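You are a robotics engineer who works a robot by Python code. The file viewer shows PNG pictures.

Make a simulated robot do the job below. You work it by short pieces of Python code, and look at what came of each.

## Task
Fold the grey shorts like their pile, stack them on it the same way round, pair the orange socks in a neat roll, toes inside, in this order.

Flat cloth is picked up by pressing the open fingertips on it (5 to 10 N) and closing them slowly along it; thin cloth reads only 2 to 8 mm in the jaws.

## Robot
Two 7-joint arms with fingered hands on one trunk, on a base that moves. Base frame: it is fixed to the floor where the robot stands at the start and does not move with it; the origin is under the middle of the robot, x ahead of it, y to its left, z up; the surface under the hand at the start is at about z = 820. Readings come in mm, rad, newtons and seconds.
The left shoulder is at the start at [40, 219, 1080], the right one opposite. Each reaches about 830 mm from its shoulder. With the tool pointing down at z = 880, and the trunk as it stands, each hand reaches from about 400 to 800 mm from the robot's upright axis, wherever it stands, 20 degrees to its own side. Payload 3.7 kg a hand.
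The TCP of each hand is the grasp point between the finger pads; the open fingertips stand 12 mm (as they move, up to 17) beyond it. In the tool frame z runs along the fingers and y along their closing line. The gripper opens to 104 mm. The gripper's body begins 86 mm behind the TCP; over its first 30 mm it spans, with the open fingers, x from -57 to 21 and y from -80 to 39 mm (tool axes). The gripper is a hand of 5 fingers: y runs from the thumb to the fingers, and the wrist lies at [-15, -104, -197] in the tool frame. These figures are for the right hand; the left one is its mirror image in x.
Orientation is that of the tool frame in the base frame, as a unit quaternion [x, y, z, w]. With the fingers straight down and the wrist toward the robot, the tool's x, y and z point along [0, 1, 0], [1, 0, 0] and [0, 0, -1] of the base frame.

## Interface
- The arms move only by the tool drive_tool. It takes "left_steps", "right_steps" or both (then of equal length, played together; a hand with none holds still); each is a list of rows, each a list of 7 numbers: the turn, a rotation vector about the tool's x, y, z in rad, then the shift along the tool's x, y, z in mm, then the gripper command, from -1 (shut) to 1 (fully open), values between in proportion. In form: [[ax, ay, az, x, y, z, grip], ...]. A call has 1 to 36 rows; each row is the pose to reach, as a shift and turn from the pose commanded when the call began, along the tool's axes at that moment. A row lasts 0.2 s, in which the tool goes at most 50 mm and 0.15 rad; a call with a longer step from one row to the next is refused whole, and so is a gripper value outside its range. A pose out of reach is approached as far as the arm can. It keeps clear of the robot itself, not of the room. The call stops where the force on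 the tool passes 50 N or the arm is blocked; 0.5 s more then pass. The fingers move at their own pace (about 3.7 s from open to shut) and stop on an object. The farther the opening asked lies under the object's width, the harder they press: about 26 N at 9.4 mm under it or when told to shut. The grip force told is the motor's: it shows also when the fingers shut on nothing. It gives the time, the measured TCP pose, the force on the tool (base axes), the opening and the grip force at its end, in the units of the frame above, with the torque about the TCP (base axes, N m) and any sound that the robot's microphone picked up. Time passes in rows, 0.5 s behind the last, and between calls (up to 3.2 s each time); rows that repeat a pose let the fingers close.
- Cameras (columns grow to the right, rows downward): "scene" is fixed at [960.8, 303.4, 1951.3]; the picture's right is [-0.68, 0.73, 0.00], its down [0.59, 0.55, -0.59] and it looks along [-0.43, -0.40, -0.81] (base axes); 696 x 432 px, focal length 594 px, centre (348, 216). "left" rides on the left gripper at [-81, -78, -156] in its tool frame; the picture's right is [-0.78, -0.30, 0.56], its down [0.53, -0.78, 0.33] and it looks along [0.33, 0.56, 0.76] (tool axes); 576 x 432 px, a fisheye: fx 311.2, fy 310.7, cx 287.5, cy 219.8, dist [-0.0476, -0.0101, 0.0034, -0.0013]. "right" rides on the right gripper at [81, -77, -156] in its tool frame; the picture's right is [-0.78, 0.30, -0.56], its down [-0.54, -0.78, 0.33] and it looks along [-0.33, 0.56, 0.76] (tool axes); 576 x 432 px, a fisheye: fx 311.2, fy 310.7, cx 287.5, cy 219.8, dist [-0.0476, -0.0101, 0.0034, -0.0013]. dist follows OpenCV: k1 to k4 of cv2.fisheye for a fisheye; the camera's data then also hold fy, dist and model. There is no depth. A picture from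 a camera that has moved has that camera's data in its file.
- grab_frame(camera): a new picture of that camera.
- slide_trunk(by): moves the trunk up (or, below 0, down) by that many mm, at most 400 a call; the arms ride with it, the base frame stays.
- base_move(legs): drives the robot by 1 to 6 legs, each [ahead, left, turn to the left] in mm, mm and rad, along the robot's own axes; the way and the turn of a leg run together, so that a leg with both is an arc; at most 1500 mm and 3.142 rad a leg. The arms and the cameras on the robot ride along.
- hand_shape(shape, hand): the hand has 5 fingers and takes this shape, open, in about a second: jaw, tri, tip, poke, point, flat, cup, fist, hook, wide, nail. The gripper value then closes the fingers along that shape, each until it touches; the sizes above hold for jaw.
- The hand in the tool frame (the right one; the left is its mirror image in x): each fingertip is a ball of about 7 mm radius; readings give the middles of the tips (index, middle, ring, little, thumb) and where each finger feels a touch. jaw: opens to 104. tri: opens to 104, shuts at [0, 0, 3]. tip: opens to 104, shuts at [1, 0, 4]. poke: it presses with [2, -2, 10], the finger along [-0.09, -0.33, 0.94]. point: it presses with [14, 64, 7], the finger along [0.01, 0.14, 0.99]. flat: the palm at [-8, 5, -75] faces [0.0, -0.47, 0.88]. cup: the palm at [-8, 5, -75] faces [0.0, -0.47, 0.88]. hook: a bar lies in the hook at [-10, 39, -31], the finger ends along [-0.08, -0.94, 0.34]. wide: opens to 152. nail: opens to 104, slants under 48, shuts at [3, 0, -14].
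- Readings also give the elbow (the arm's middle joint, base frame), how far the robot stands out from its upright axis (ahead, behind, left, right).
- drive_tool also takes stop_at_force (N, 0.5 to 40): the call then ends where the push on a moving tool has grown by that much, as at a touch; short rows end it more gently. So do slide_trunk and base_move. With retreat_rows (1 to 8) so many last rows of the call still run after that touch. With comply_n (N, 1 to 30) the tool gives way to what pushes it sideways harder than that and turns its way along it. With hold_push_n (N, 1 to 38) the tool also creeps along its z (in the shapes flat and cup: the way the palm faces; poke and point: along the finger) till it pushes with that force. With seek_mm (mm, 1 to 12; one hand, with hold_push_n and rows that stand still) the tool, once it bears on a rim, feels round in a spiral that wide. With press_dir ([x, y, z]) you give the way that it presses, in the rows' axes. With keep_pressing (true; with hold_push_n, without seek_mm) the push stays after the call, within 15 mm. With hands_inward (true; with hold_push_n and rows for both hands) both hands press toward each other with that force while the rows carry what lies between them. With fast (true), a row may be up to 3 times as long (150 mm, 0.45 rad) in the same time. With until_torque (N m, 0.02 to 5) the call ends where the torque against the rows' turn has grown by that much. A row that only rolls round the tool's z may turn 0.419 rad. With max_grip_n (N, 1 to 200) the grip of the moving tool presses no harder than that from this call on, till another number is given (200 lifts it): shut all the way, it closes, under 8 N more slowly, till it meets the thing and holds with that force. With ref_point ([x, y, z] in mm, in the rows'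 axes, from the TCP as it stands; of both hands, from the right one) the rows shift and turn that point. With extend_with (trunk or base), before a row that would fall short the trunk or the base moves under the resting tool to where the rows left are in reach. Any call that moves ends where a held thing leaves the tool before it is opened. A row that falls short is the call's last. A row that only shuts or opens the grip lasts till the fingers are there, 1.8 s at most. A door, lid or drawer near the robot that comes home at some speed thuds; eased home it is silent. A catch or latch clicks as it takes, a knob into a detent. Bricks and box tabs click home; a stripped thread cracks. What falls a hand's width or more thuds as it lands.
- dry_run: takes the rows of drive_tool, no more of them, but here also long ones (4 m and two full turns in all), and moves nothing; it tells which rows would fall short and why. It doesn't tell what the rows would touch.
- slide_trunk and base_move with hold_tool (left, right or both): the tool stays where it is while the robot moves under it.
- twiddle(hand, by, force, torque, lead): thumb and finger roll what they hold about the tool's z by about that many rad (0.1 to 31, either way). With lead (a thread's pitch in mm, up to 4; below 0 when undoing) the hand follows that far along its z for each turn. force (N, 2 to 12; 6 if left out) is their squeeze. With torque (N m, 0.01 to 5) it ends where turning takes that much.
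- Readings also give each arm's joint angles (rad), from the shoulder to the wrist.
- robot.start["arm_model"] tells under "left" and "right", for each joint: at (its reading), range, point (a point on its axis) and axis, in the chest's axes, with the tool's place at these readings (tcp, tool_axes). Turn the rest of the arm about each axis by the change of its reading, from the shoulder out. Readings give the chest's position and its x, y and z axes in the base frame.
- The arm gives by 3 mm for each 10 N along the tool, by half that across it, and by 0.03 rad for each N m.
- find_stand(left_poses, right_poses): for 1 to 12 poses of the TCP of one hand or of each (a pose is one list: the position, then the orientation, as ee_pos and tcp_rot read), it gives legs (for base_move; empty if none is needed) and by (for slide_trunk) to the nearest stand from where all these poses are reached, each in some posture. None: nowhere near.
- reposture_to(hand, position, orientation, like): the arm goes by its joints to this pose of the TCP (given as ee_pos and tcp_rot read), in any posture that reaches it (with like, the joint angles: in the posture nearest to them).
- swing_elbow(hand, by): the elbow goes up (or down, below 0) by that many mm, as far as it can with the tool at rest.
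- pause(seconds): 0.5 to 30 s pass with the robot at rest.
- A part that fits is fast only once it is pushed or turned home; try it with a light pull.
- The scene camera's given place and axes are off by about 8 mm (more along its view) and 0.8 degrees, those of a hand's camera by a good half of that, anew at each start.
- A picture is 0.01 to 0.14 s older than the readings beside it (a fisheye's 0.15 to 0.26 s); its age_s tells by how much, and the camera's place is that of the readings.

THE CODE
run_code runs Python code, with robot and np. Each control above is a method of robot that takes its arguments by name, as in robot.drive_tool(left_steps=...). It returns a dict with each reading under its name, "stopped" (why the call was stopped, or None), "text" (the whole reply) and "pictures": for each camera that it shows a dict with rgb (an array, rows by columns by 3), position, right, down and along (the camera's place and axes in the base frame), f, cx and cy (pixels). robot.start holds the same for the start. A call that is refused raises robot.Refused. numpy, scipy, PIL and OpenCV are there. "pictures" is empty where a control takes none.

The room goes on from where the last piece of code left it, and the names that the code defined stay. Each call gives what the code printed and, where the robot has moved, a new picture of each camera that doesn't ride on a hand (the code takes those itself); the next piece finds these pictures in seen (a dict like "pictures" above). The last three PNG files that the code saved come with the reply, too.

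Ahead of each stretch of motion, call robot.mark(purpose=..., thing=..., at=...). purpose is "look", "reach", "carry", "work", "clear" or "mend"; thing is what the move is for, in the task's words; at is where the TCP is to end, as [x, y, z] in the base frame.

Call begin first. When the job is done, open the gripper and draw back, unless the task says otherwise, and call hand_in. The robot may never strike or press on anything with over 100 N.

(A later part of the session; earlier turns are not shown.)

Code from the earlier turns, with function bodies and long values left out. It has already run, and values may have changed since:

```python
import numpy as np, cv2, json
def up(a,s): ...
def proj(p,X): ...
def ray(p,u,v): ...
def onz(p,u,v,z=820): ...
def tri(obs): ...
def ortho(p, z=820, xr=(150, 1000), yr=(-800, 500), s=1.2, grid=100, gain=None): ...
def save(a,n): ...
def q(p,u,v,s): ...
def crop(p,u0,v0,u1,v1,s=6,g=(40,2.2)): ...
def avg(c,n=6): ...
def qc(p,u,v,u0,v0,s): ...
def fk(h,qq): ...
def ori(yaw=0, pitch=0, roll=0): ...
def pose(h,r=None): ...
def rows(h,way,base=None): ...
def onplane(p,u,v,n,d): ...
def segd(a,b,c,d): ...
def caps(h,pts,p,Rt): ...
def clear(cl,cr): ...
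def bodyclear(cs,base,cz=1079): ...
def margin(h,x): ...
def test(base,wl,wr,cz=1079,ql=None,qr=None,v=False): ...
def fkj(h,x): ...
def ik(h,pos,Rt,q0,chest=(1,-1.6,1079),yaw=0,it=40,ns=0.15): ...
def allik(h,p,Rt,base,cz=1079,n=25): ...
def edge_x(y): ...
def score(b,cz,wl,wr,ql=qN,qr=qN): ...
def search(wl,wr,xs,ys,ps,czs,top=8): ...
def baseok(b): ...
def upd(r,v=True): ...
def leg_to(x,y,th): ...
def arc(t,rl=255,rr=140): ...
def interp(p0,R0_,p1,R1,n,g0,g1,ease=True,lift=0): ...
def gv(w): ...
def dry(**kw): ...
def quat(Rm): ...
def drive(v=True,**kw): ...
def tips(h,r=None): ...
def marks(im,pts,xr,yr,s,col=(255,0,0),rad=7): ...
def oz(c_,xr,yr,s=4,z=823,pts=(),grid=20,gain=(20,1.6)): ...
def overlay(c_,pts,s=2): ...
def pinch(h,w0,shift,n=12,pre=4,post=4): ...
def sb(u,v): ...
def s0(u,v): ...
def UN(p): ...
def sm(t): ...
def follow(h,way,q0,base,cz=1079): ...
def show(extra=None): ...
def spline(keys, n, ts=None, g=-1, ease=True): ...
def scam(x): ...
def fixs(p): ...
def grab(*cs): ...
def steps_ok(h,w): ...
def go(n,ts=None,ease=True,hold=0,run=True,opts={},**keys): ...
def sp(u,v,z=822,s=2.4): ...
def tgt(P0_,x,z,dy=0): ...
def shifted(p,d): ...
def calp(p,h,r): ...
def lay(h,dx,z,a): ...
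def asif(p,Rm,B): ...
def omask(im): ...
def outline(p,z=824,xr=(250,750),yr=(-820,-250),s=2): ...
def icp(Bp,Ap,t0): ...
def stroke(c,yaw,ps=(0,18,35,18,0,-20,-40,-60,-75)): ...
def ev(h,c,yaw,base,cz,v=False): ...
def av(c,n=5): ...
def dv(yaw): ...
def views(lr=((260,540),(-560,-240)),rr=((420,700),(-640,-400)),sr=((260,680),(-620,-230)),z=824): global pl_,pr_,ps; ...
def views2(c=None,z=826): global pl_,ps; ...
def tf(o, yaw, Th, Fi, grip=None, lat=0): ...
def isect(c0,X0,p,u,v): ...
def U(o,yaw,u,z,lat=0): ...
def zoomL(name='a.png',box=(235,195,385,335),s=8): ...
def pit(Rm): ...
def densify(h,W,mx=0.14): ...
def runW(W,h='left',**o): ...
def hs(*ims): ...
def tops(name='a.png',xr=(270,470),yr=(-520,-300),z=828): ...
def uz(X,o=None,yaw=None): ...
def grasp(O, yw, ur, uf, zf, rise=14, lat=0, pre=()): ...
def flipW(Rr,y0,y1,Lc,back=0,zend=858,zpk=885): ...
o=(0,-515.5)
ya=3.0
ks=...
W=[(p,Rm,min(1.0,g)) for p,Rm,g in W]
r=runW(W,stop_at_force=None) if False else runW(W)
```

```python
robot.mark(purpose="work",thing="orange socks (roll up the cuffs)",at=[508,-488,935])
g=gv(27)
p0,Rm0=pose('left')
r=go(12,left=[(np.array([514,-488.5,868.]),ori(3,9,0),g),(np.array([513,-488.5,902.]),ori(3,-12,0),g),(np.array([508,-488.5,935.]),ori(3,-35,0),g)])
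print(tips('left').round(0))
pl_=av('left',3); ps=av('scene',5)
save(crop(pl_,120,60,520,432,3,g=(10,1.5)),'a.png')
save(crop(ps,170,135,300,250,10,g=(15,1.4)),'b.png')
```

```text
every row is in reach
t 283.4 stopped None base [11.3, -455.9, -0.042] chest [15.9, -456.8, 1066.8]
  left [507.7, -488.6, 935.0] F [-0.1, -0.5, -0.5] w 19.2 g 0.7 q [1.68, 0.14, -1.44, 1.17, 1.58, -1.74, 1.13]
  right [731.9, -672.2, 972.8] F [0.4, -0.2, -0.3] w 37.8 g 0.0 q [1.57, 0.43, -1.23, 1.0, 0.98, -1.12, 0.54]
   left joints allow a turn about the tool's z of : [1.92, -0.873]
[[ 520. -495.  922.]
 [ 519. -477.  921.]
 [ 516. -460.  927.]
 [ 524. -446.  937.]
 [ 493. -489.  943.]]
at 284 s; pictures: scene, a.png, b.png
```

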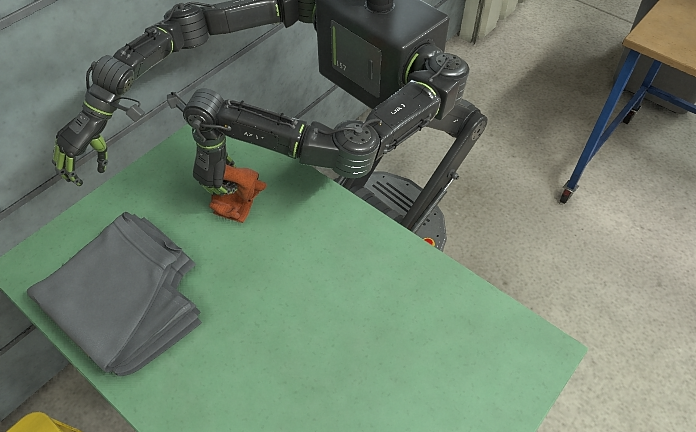

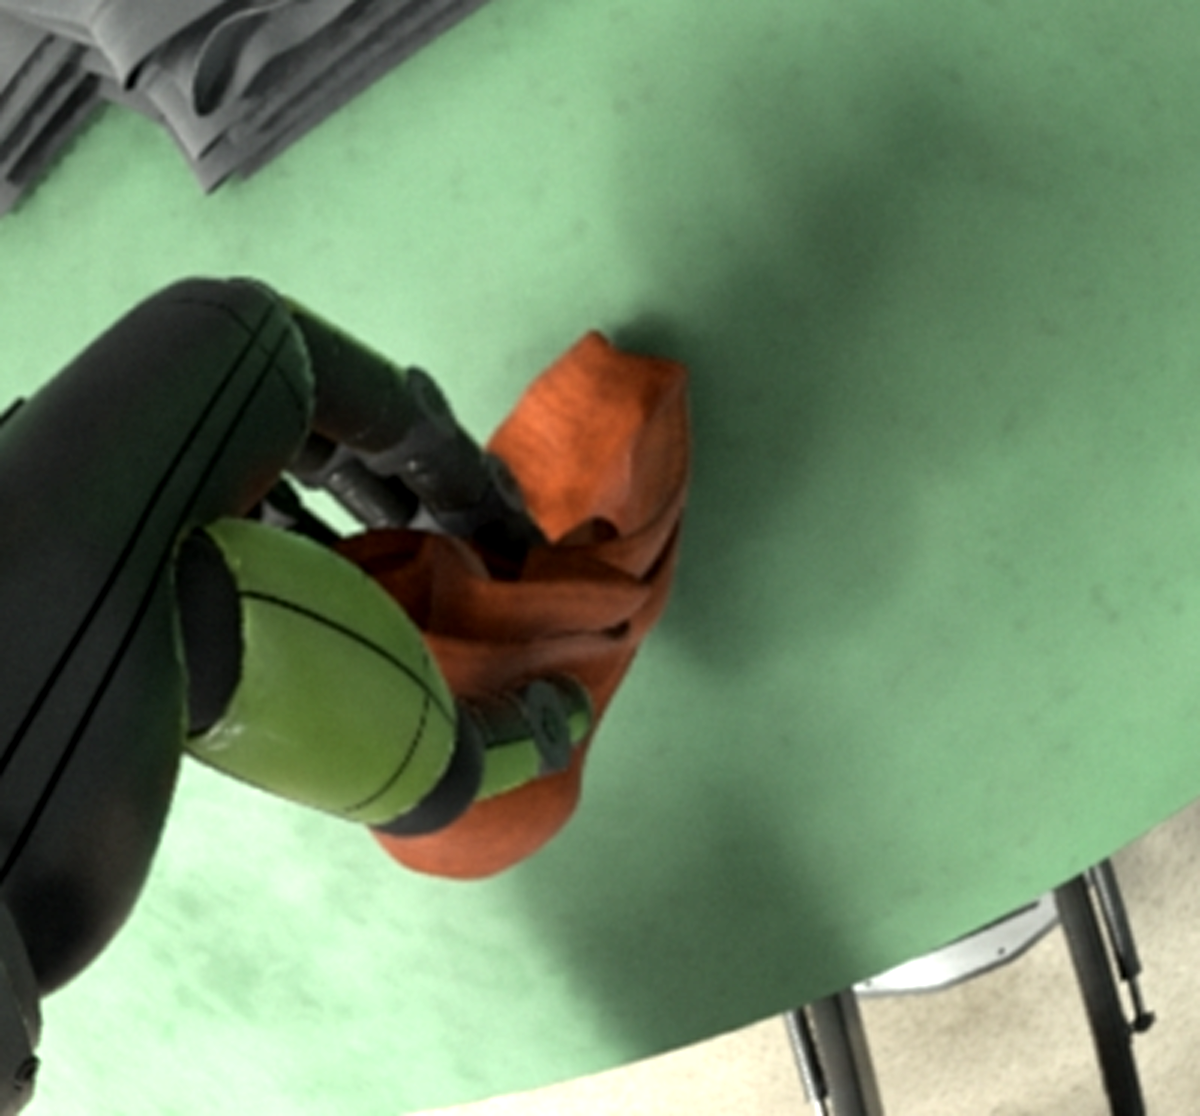

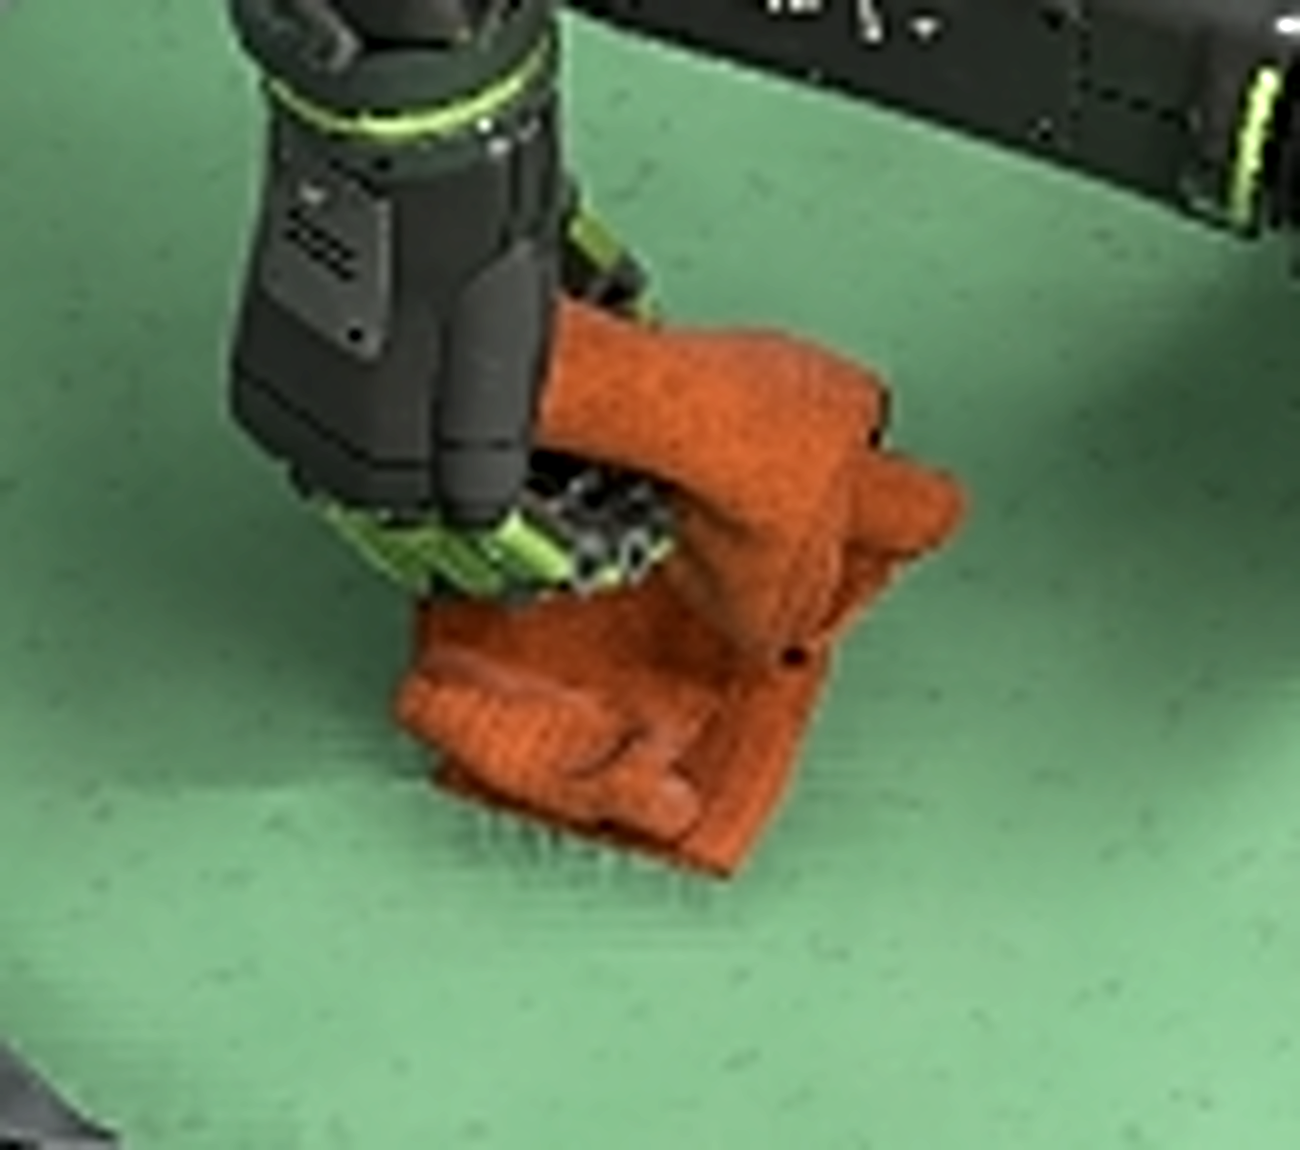

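```python
pl_=av('left',4); ps=av('scene',8); pr_=av('right',2)
save(crop(pl_,215,160,375,365,7,g=(10,2.0)),'a.png')
save(crop(ps,205,155,275,230,16,g=(15,1.5)),'b.png')
tops('c.png',(400,640),(-580,-380),900)
for t in tips('left'): print(t.round(0), [((np.array(proj(ps,t))-[205,155])+.5)*16], [((np.array(proj(pl_,t))-[215,160])+.5)*7])
print(pl_['position'],ps['position'])
```

```text
[ 520. -495.  922.] [array([278.08367557, 404.28404955])] [array([565.9409444 , 583.93077787])]
[ 519. -477.  921.] [array([366.18845619, 466.62959336])] [array([423.08666422, 676.9256305 ])]
[ 516. -460.  927.] [array([460.85907422, 493.86133558])] [array([280.89587273, 800.93334405])]
[ 524. -446.  937.] [array([473.64169858, 533.96366862])] [array([ 85.99558358, 825.37528671])]
[ 493. -489.  943.] [array([425.03198764, 220.00210735])] [array([607.58937135, 939.4096583 ])]
[ 534.90909977 -566.00837334 1109.13168246] [ 961.88981446  291.86345369 1956.54737766]
at 284 s; pictures: a.png, b.png, c.png
```

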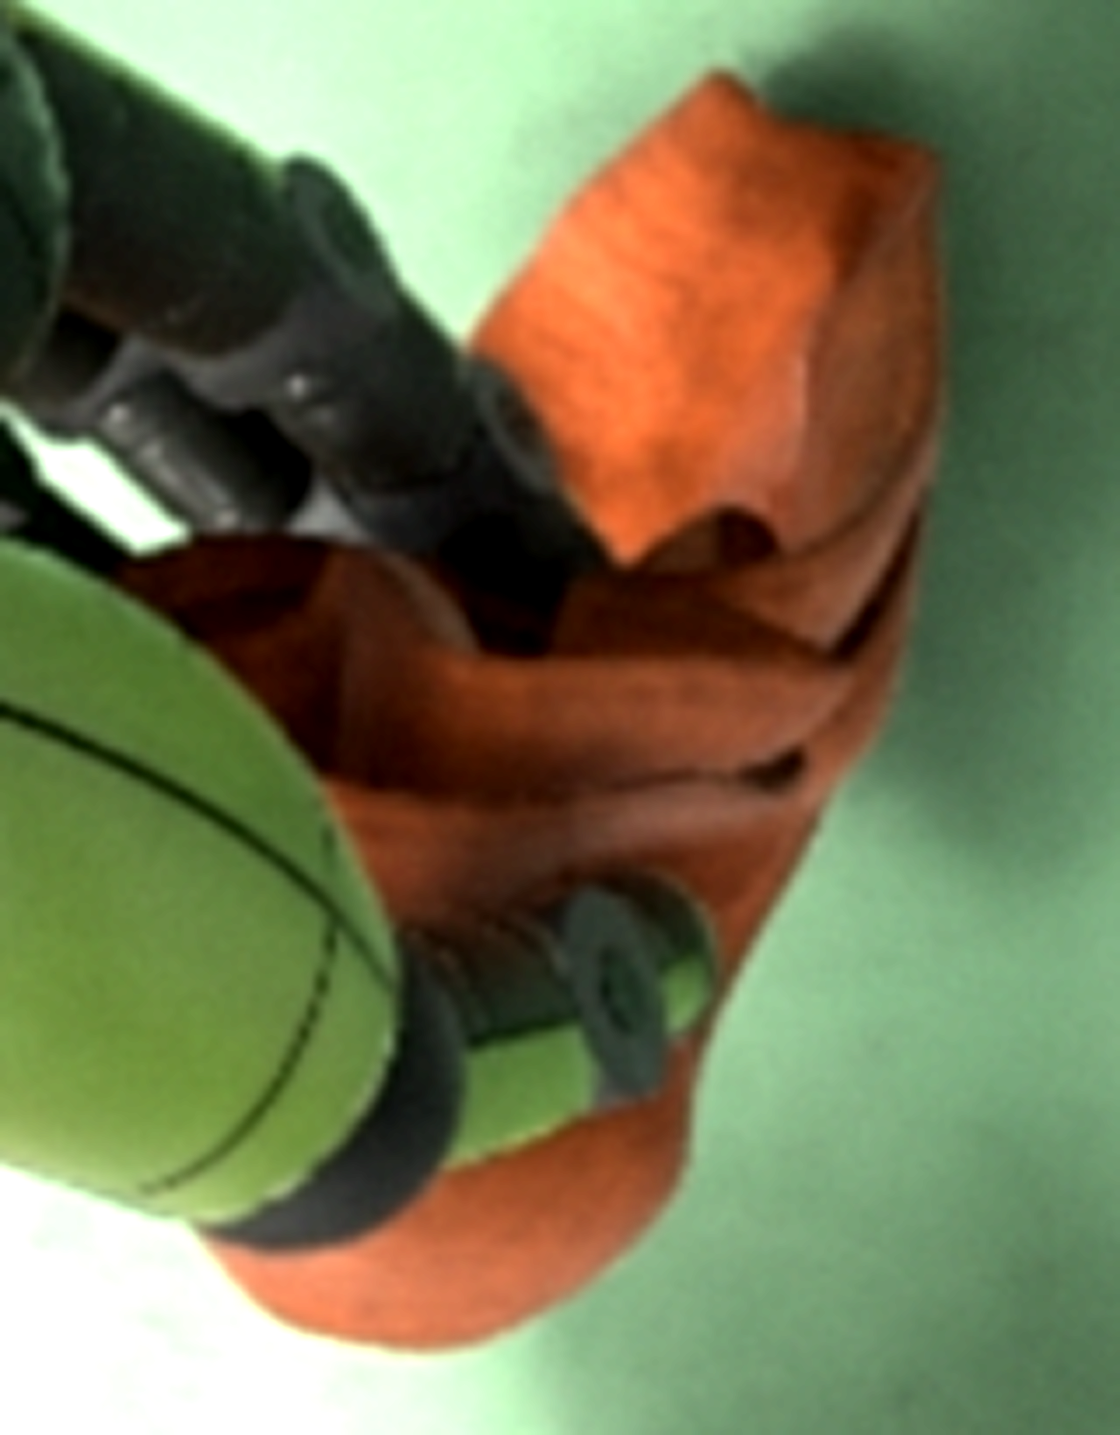

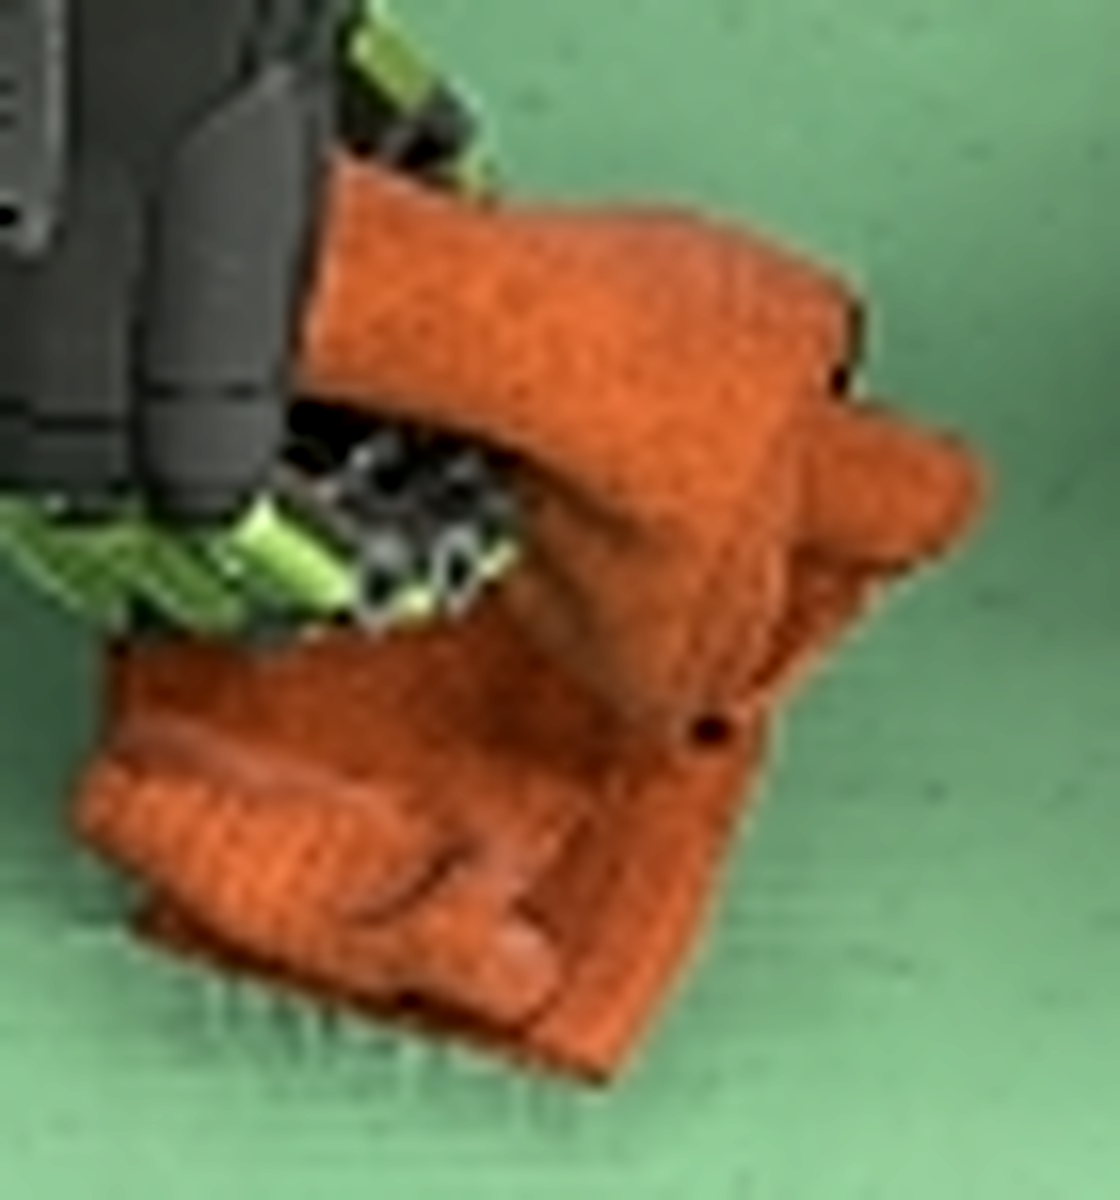

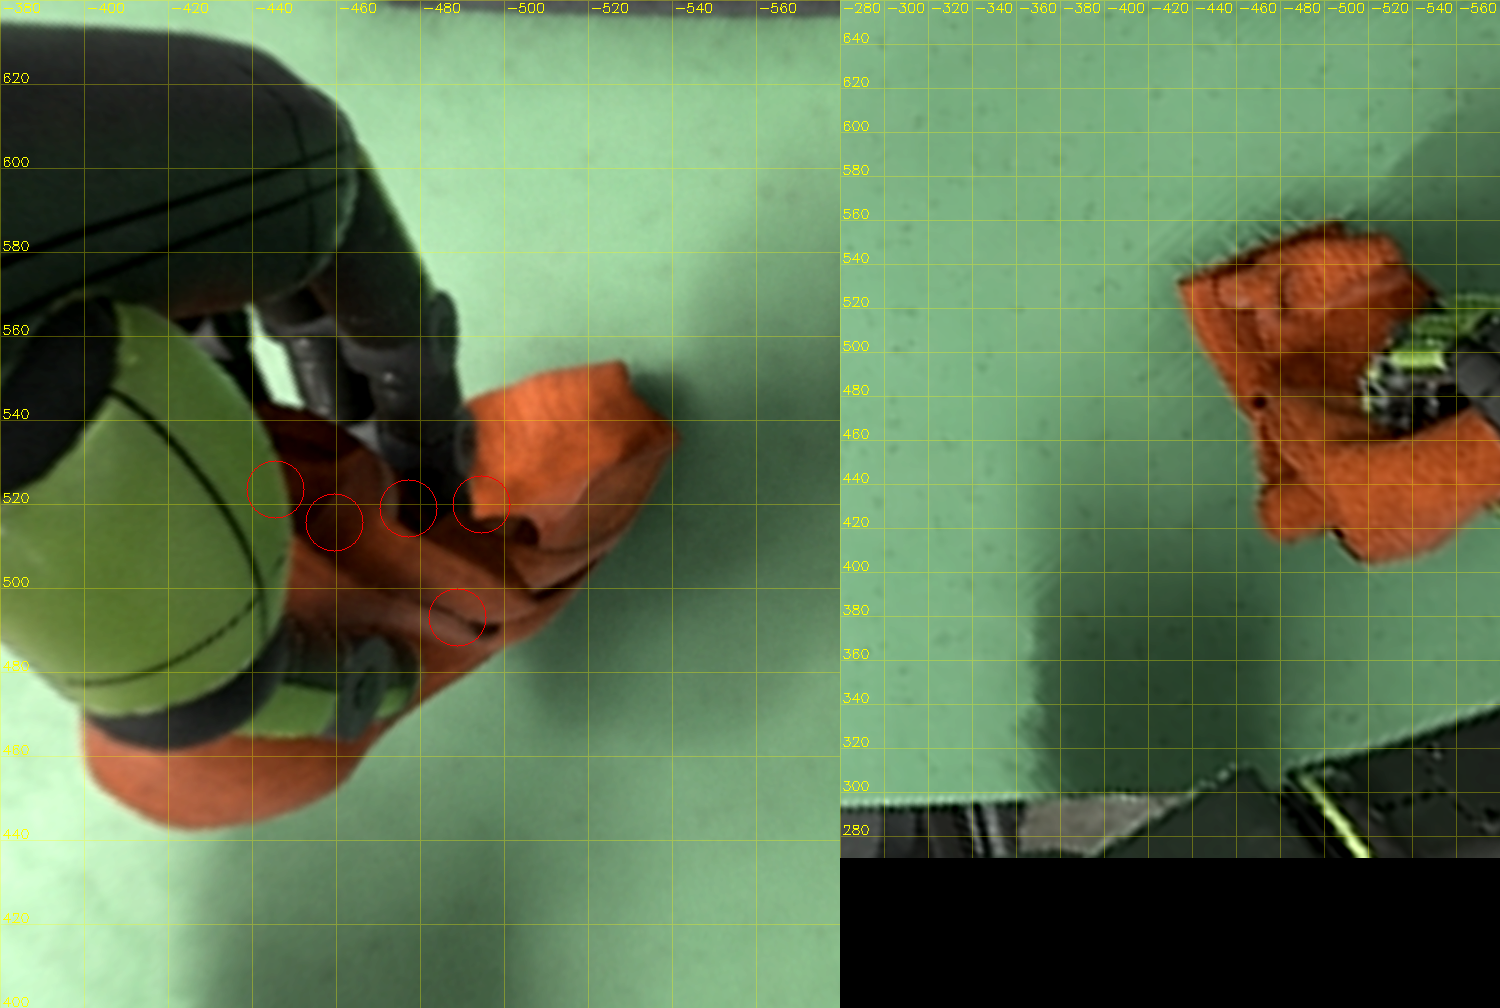

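```python
robot.mark(purpose="work",thing="orange socks (lay the roll on its cuffs)",at=[470,-513,861])
r=go(12,left=[(np.array([490,-494,907.]),ori(5,-40,0),g),(np.array([476,-503,882.]),ori(10,-47,0),g),(np.array([470,-513,861.]),ori(16,-52,0),g)])
print(tips('left').round(0))
pl_=av('left',4); ps=av('scene',8)
save(crop(pl_,195,150,395,385,5,g=(10,2.0)),'a.png')
save(crop(ps,195,145,285,230,14,g=(15,1.5)),'b.png')
tops('c.png',(370,610),(-610,-400),850)
```

```text
every row is in reach
t 286.5 stopped None base [11.3, -455.9, -0.042] chest [16.1, -456.9, 1063.7]
  left [470.1, -512.8, 860.8] F [-0.2, 0.0, 0.0] w 19.2 g 0.1 q [1.51, 0.12, -1.45, 1.11, 1.72, -1.7, 1.32]
  right [731.9, -672.1, 972.8] F [0.3, 0.0, -0.2] w 37.8 g 0.0 q [1.57, 0.43, -1.23, 1.0, 0.99, -1.13, 0.54]
   left joints allow a turn about the tool's z of : [2.094, -0.698]
[[ 479. -517.  845.]
 [ 474. -500.  844.]
 [ 469. -484.  851.]
 [ 476. -467.  857.]
 [ 459. -516.  873.]]
at 287 s; pictures: scene, a.png, b.png, c.png
```

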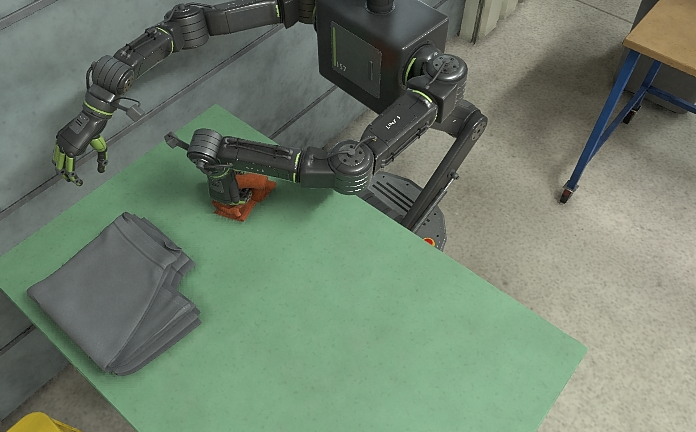

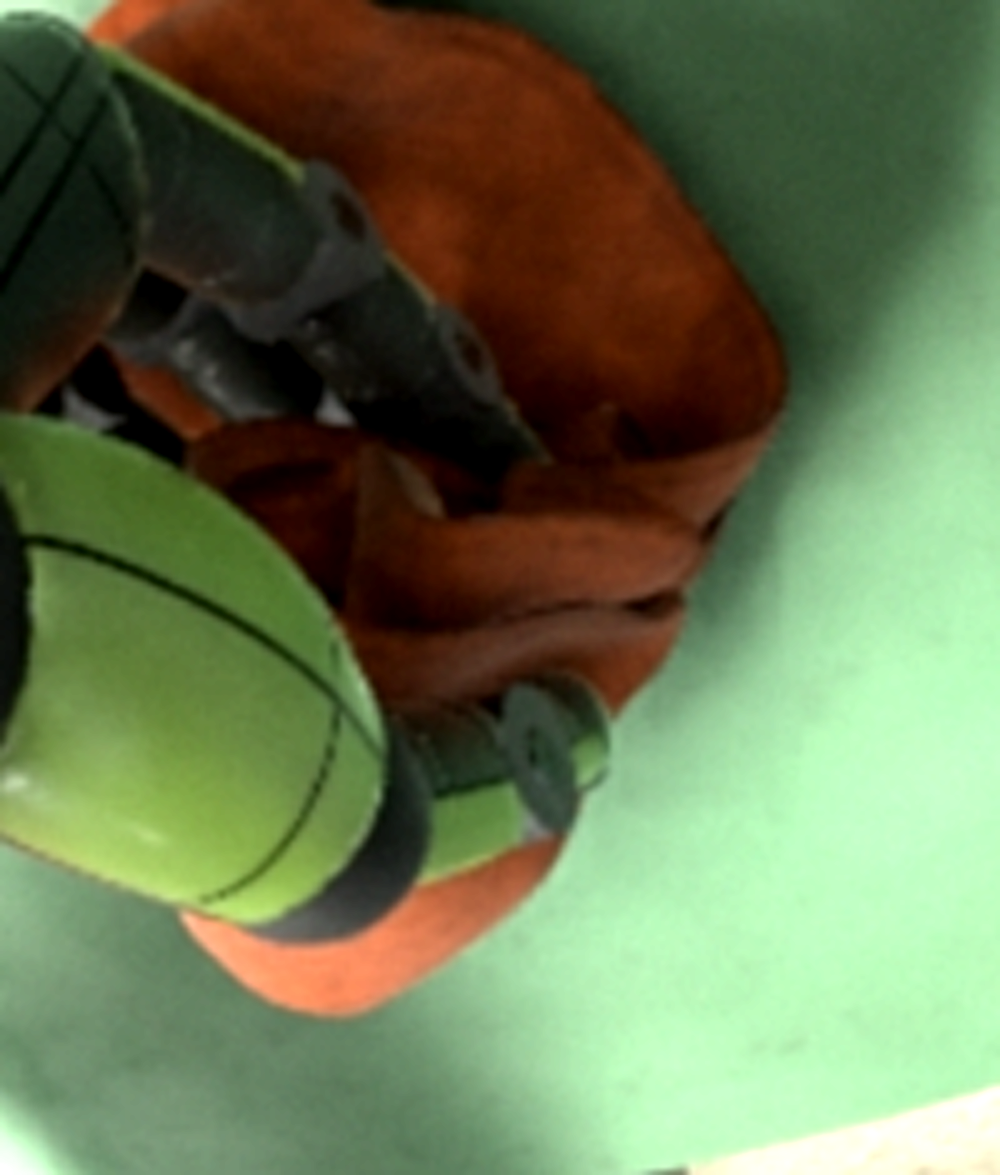

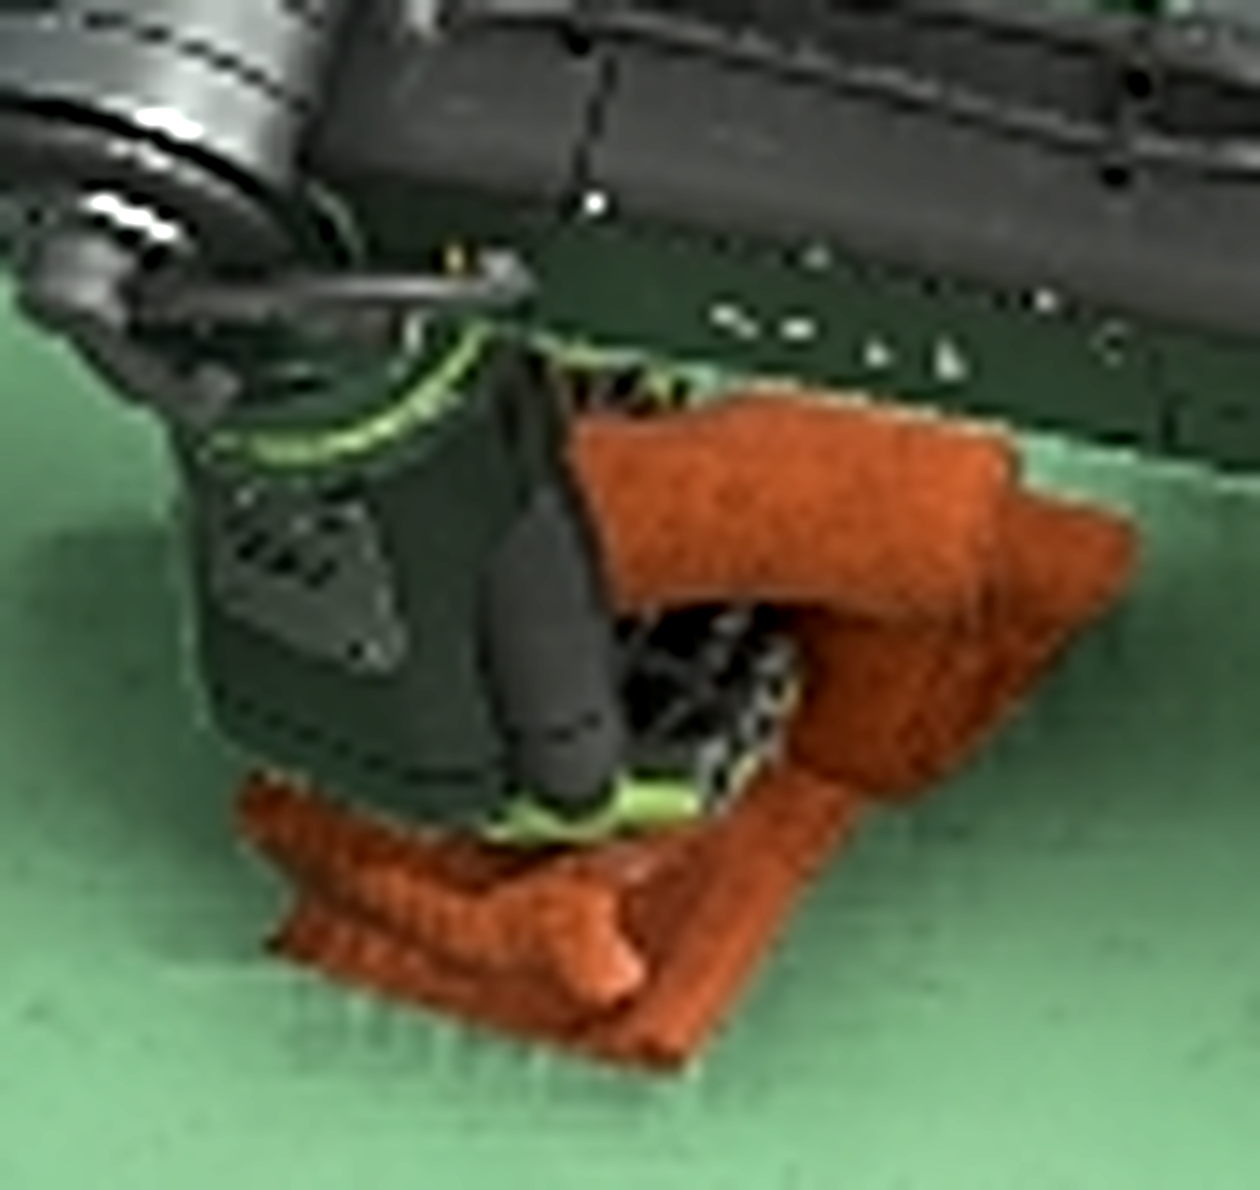

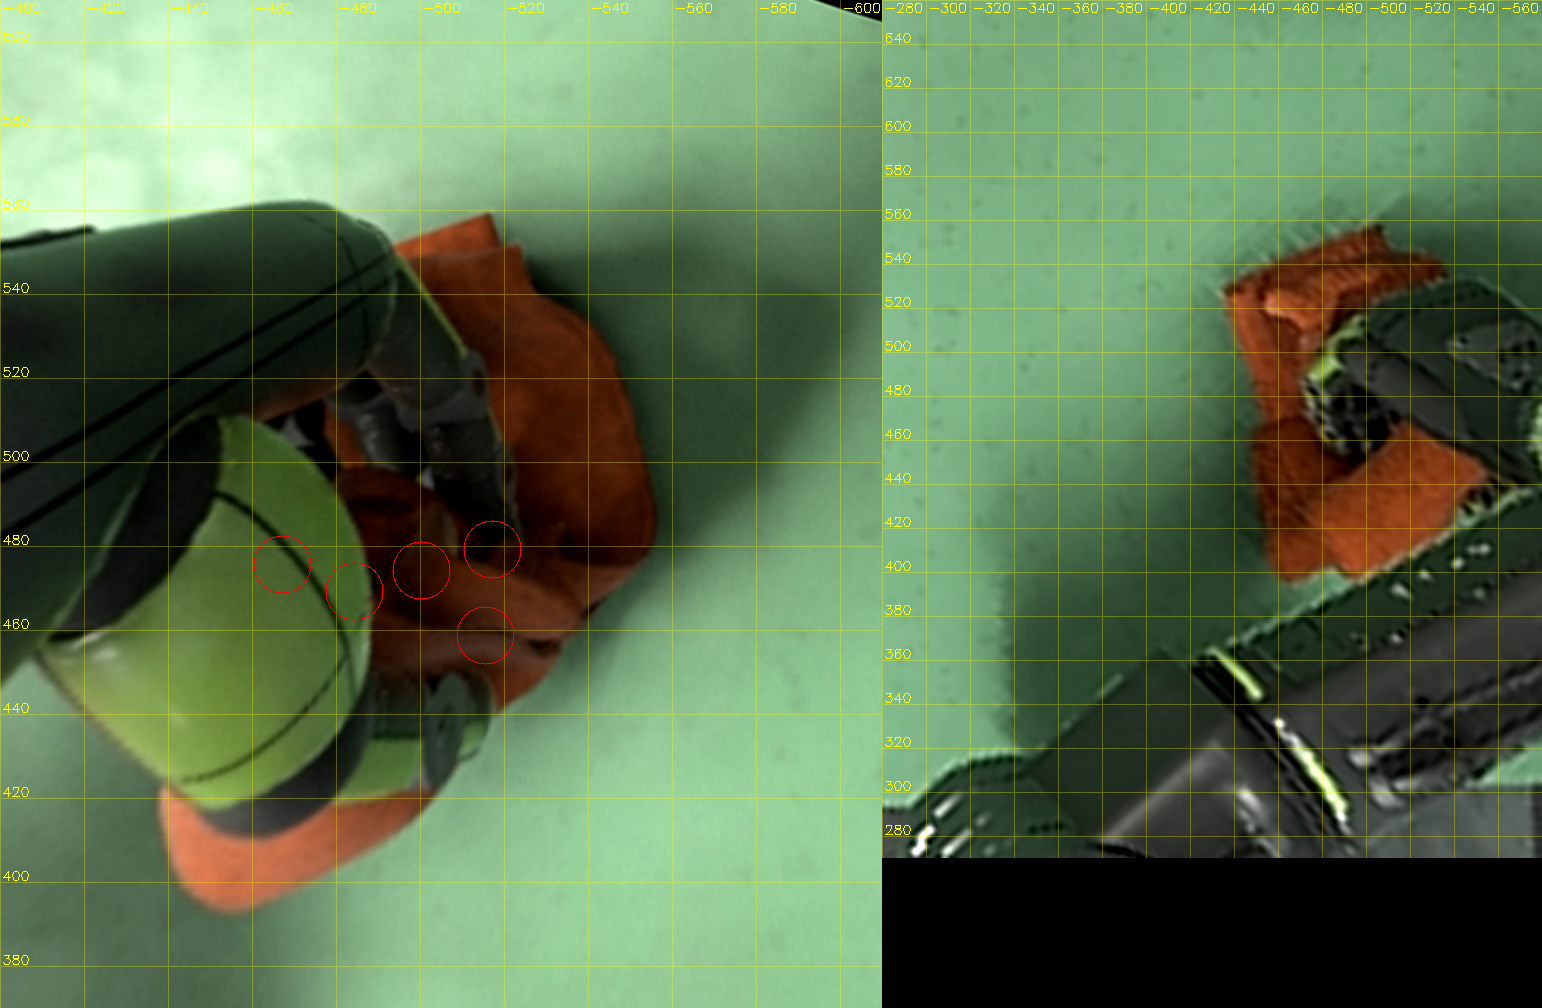

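```python
robot.mark(purpose="work",thing="orange socks (roll)",at=[496,-504,874])
o=(470,-513)
ks=[((-10,874),(16,845),16),((-8,874),(27,845),17),((-6,874),(37,847),18),((-3,874),(46,853),19),((0,875),(52,862),20),((2,875),(56,874),20)]
W=[tf(o,y,a,b) for a,b,y in ks]
r=runW(W)
print(tips('left').round(0))
pl_=av('left',4); ps=av('scene',8)
save(crop(pl_,195,150,415,400,5,g=(10,2.0)),'a.png')
save(crop(ps,195,145,285,230,14,g=(15,1.5)),'b.png')
tops('c.png',(370,610),(-610,-400),850)
```

```text
every row is in reach
10 rows
t 289.0 stopped None base [11.3, -455.9, -0.042] chest [15.3, -457.4, 1065.7]
  left [497.2, -503.6, 877.9] F [0.0, -0.1, -0.5] w 38.9 g 0.0 q [1.72, 0.13, -1.7, 1.69, 1.11, -1.68, 1.95]
  right [731.8, -672.6, 972.7] F [0.4, 0.0, -0.6] w 37.8 g 0.1 q [1.57, 0.43, -1.23, 1.0, 0.98, -1.12, 0.54]
   left joints allow a turn about the tool's z of : [3.316, -1.745]
[[ 525. -500.  873.]
 [ 518. -485.  874.]
 [ 514. -467.  877.]
 [ 510. -453.  890.]
 [ 471. -513.  875.]]
at 289 s; pictures: scene, a.png, b.png, c.png
```

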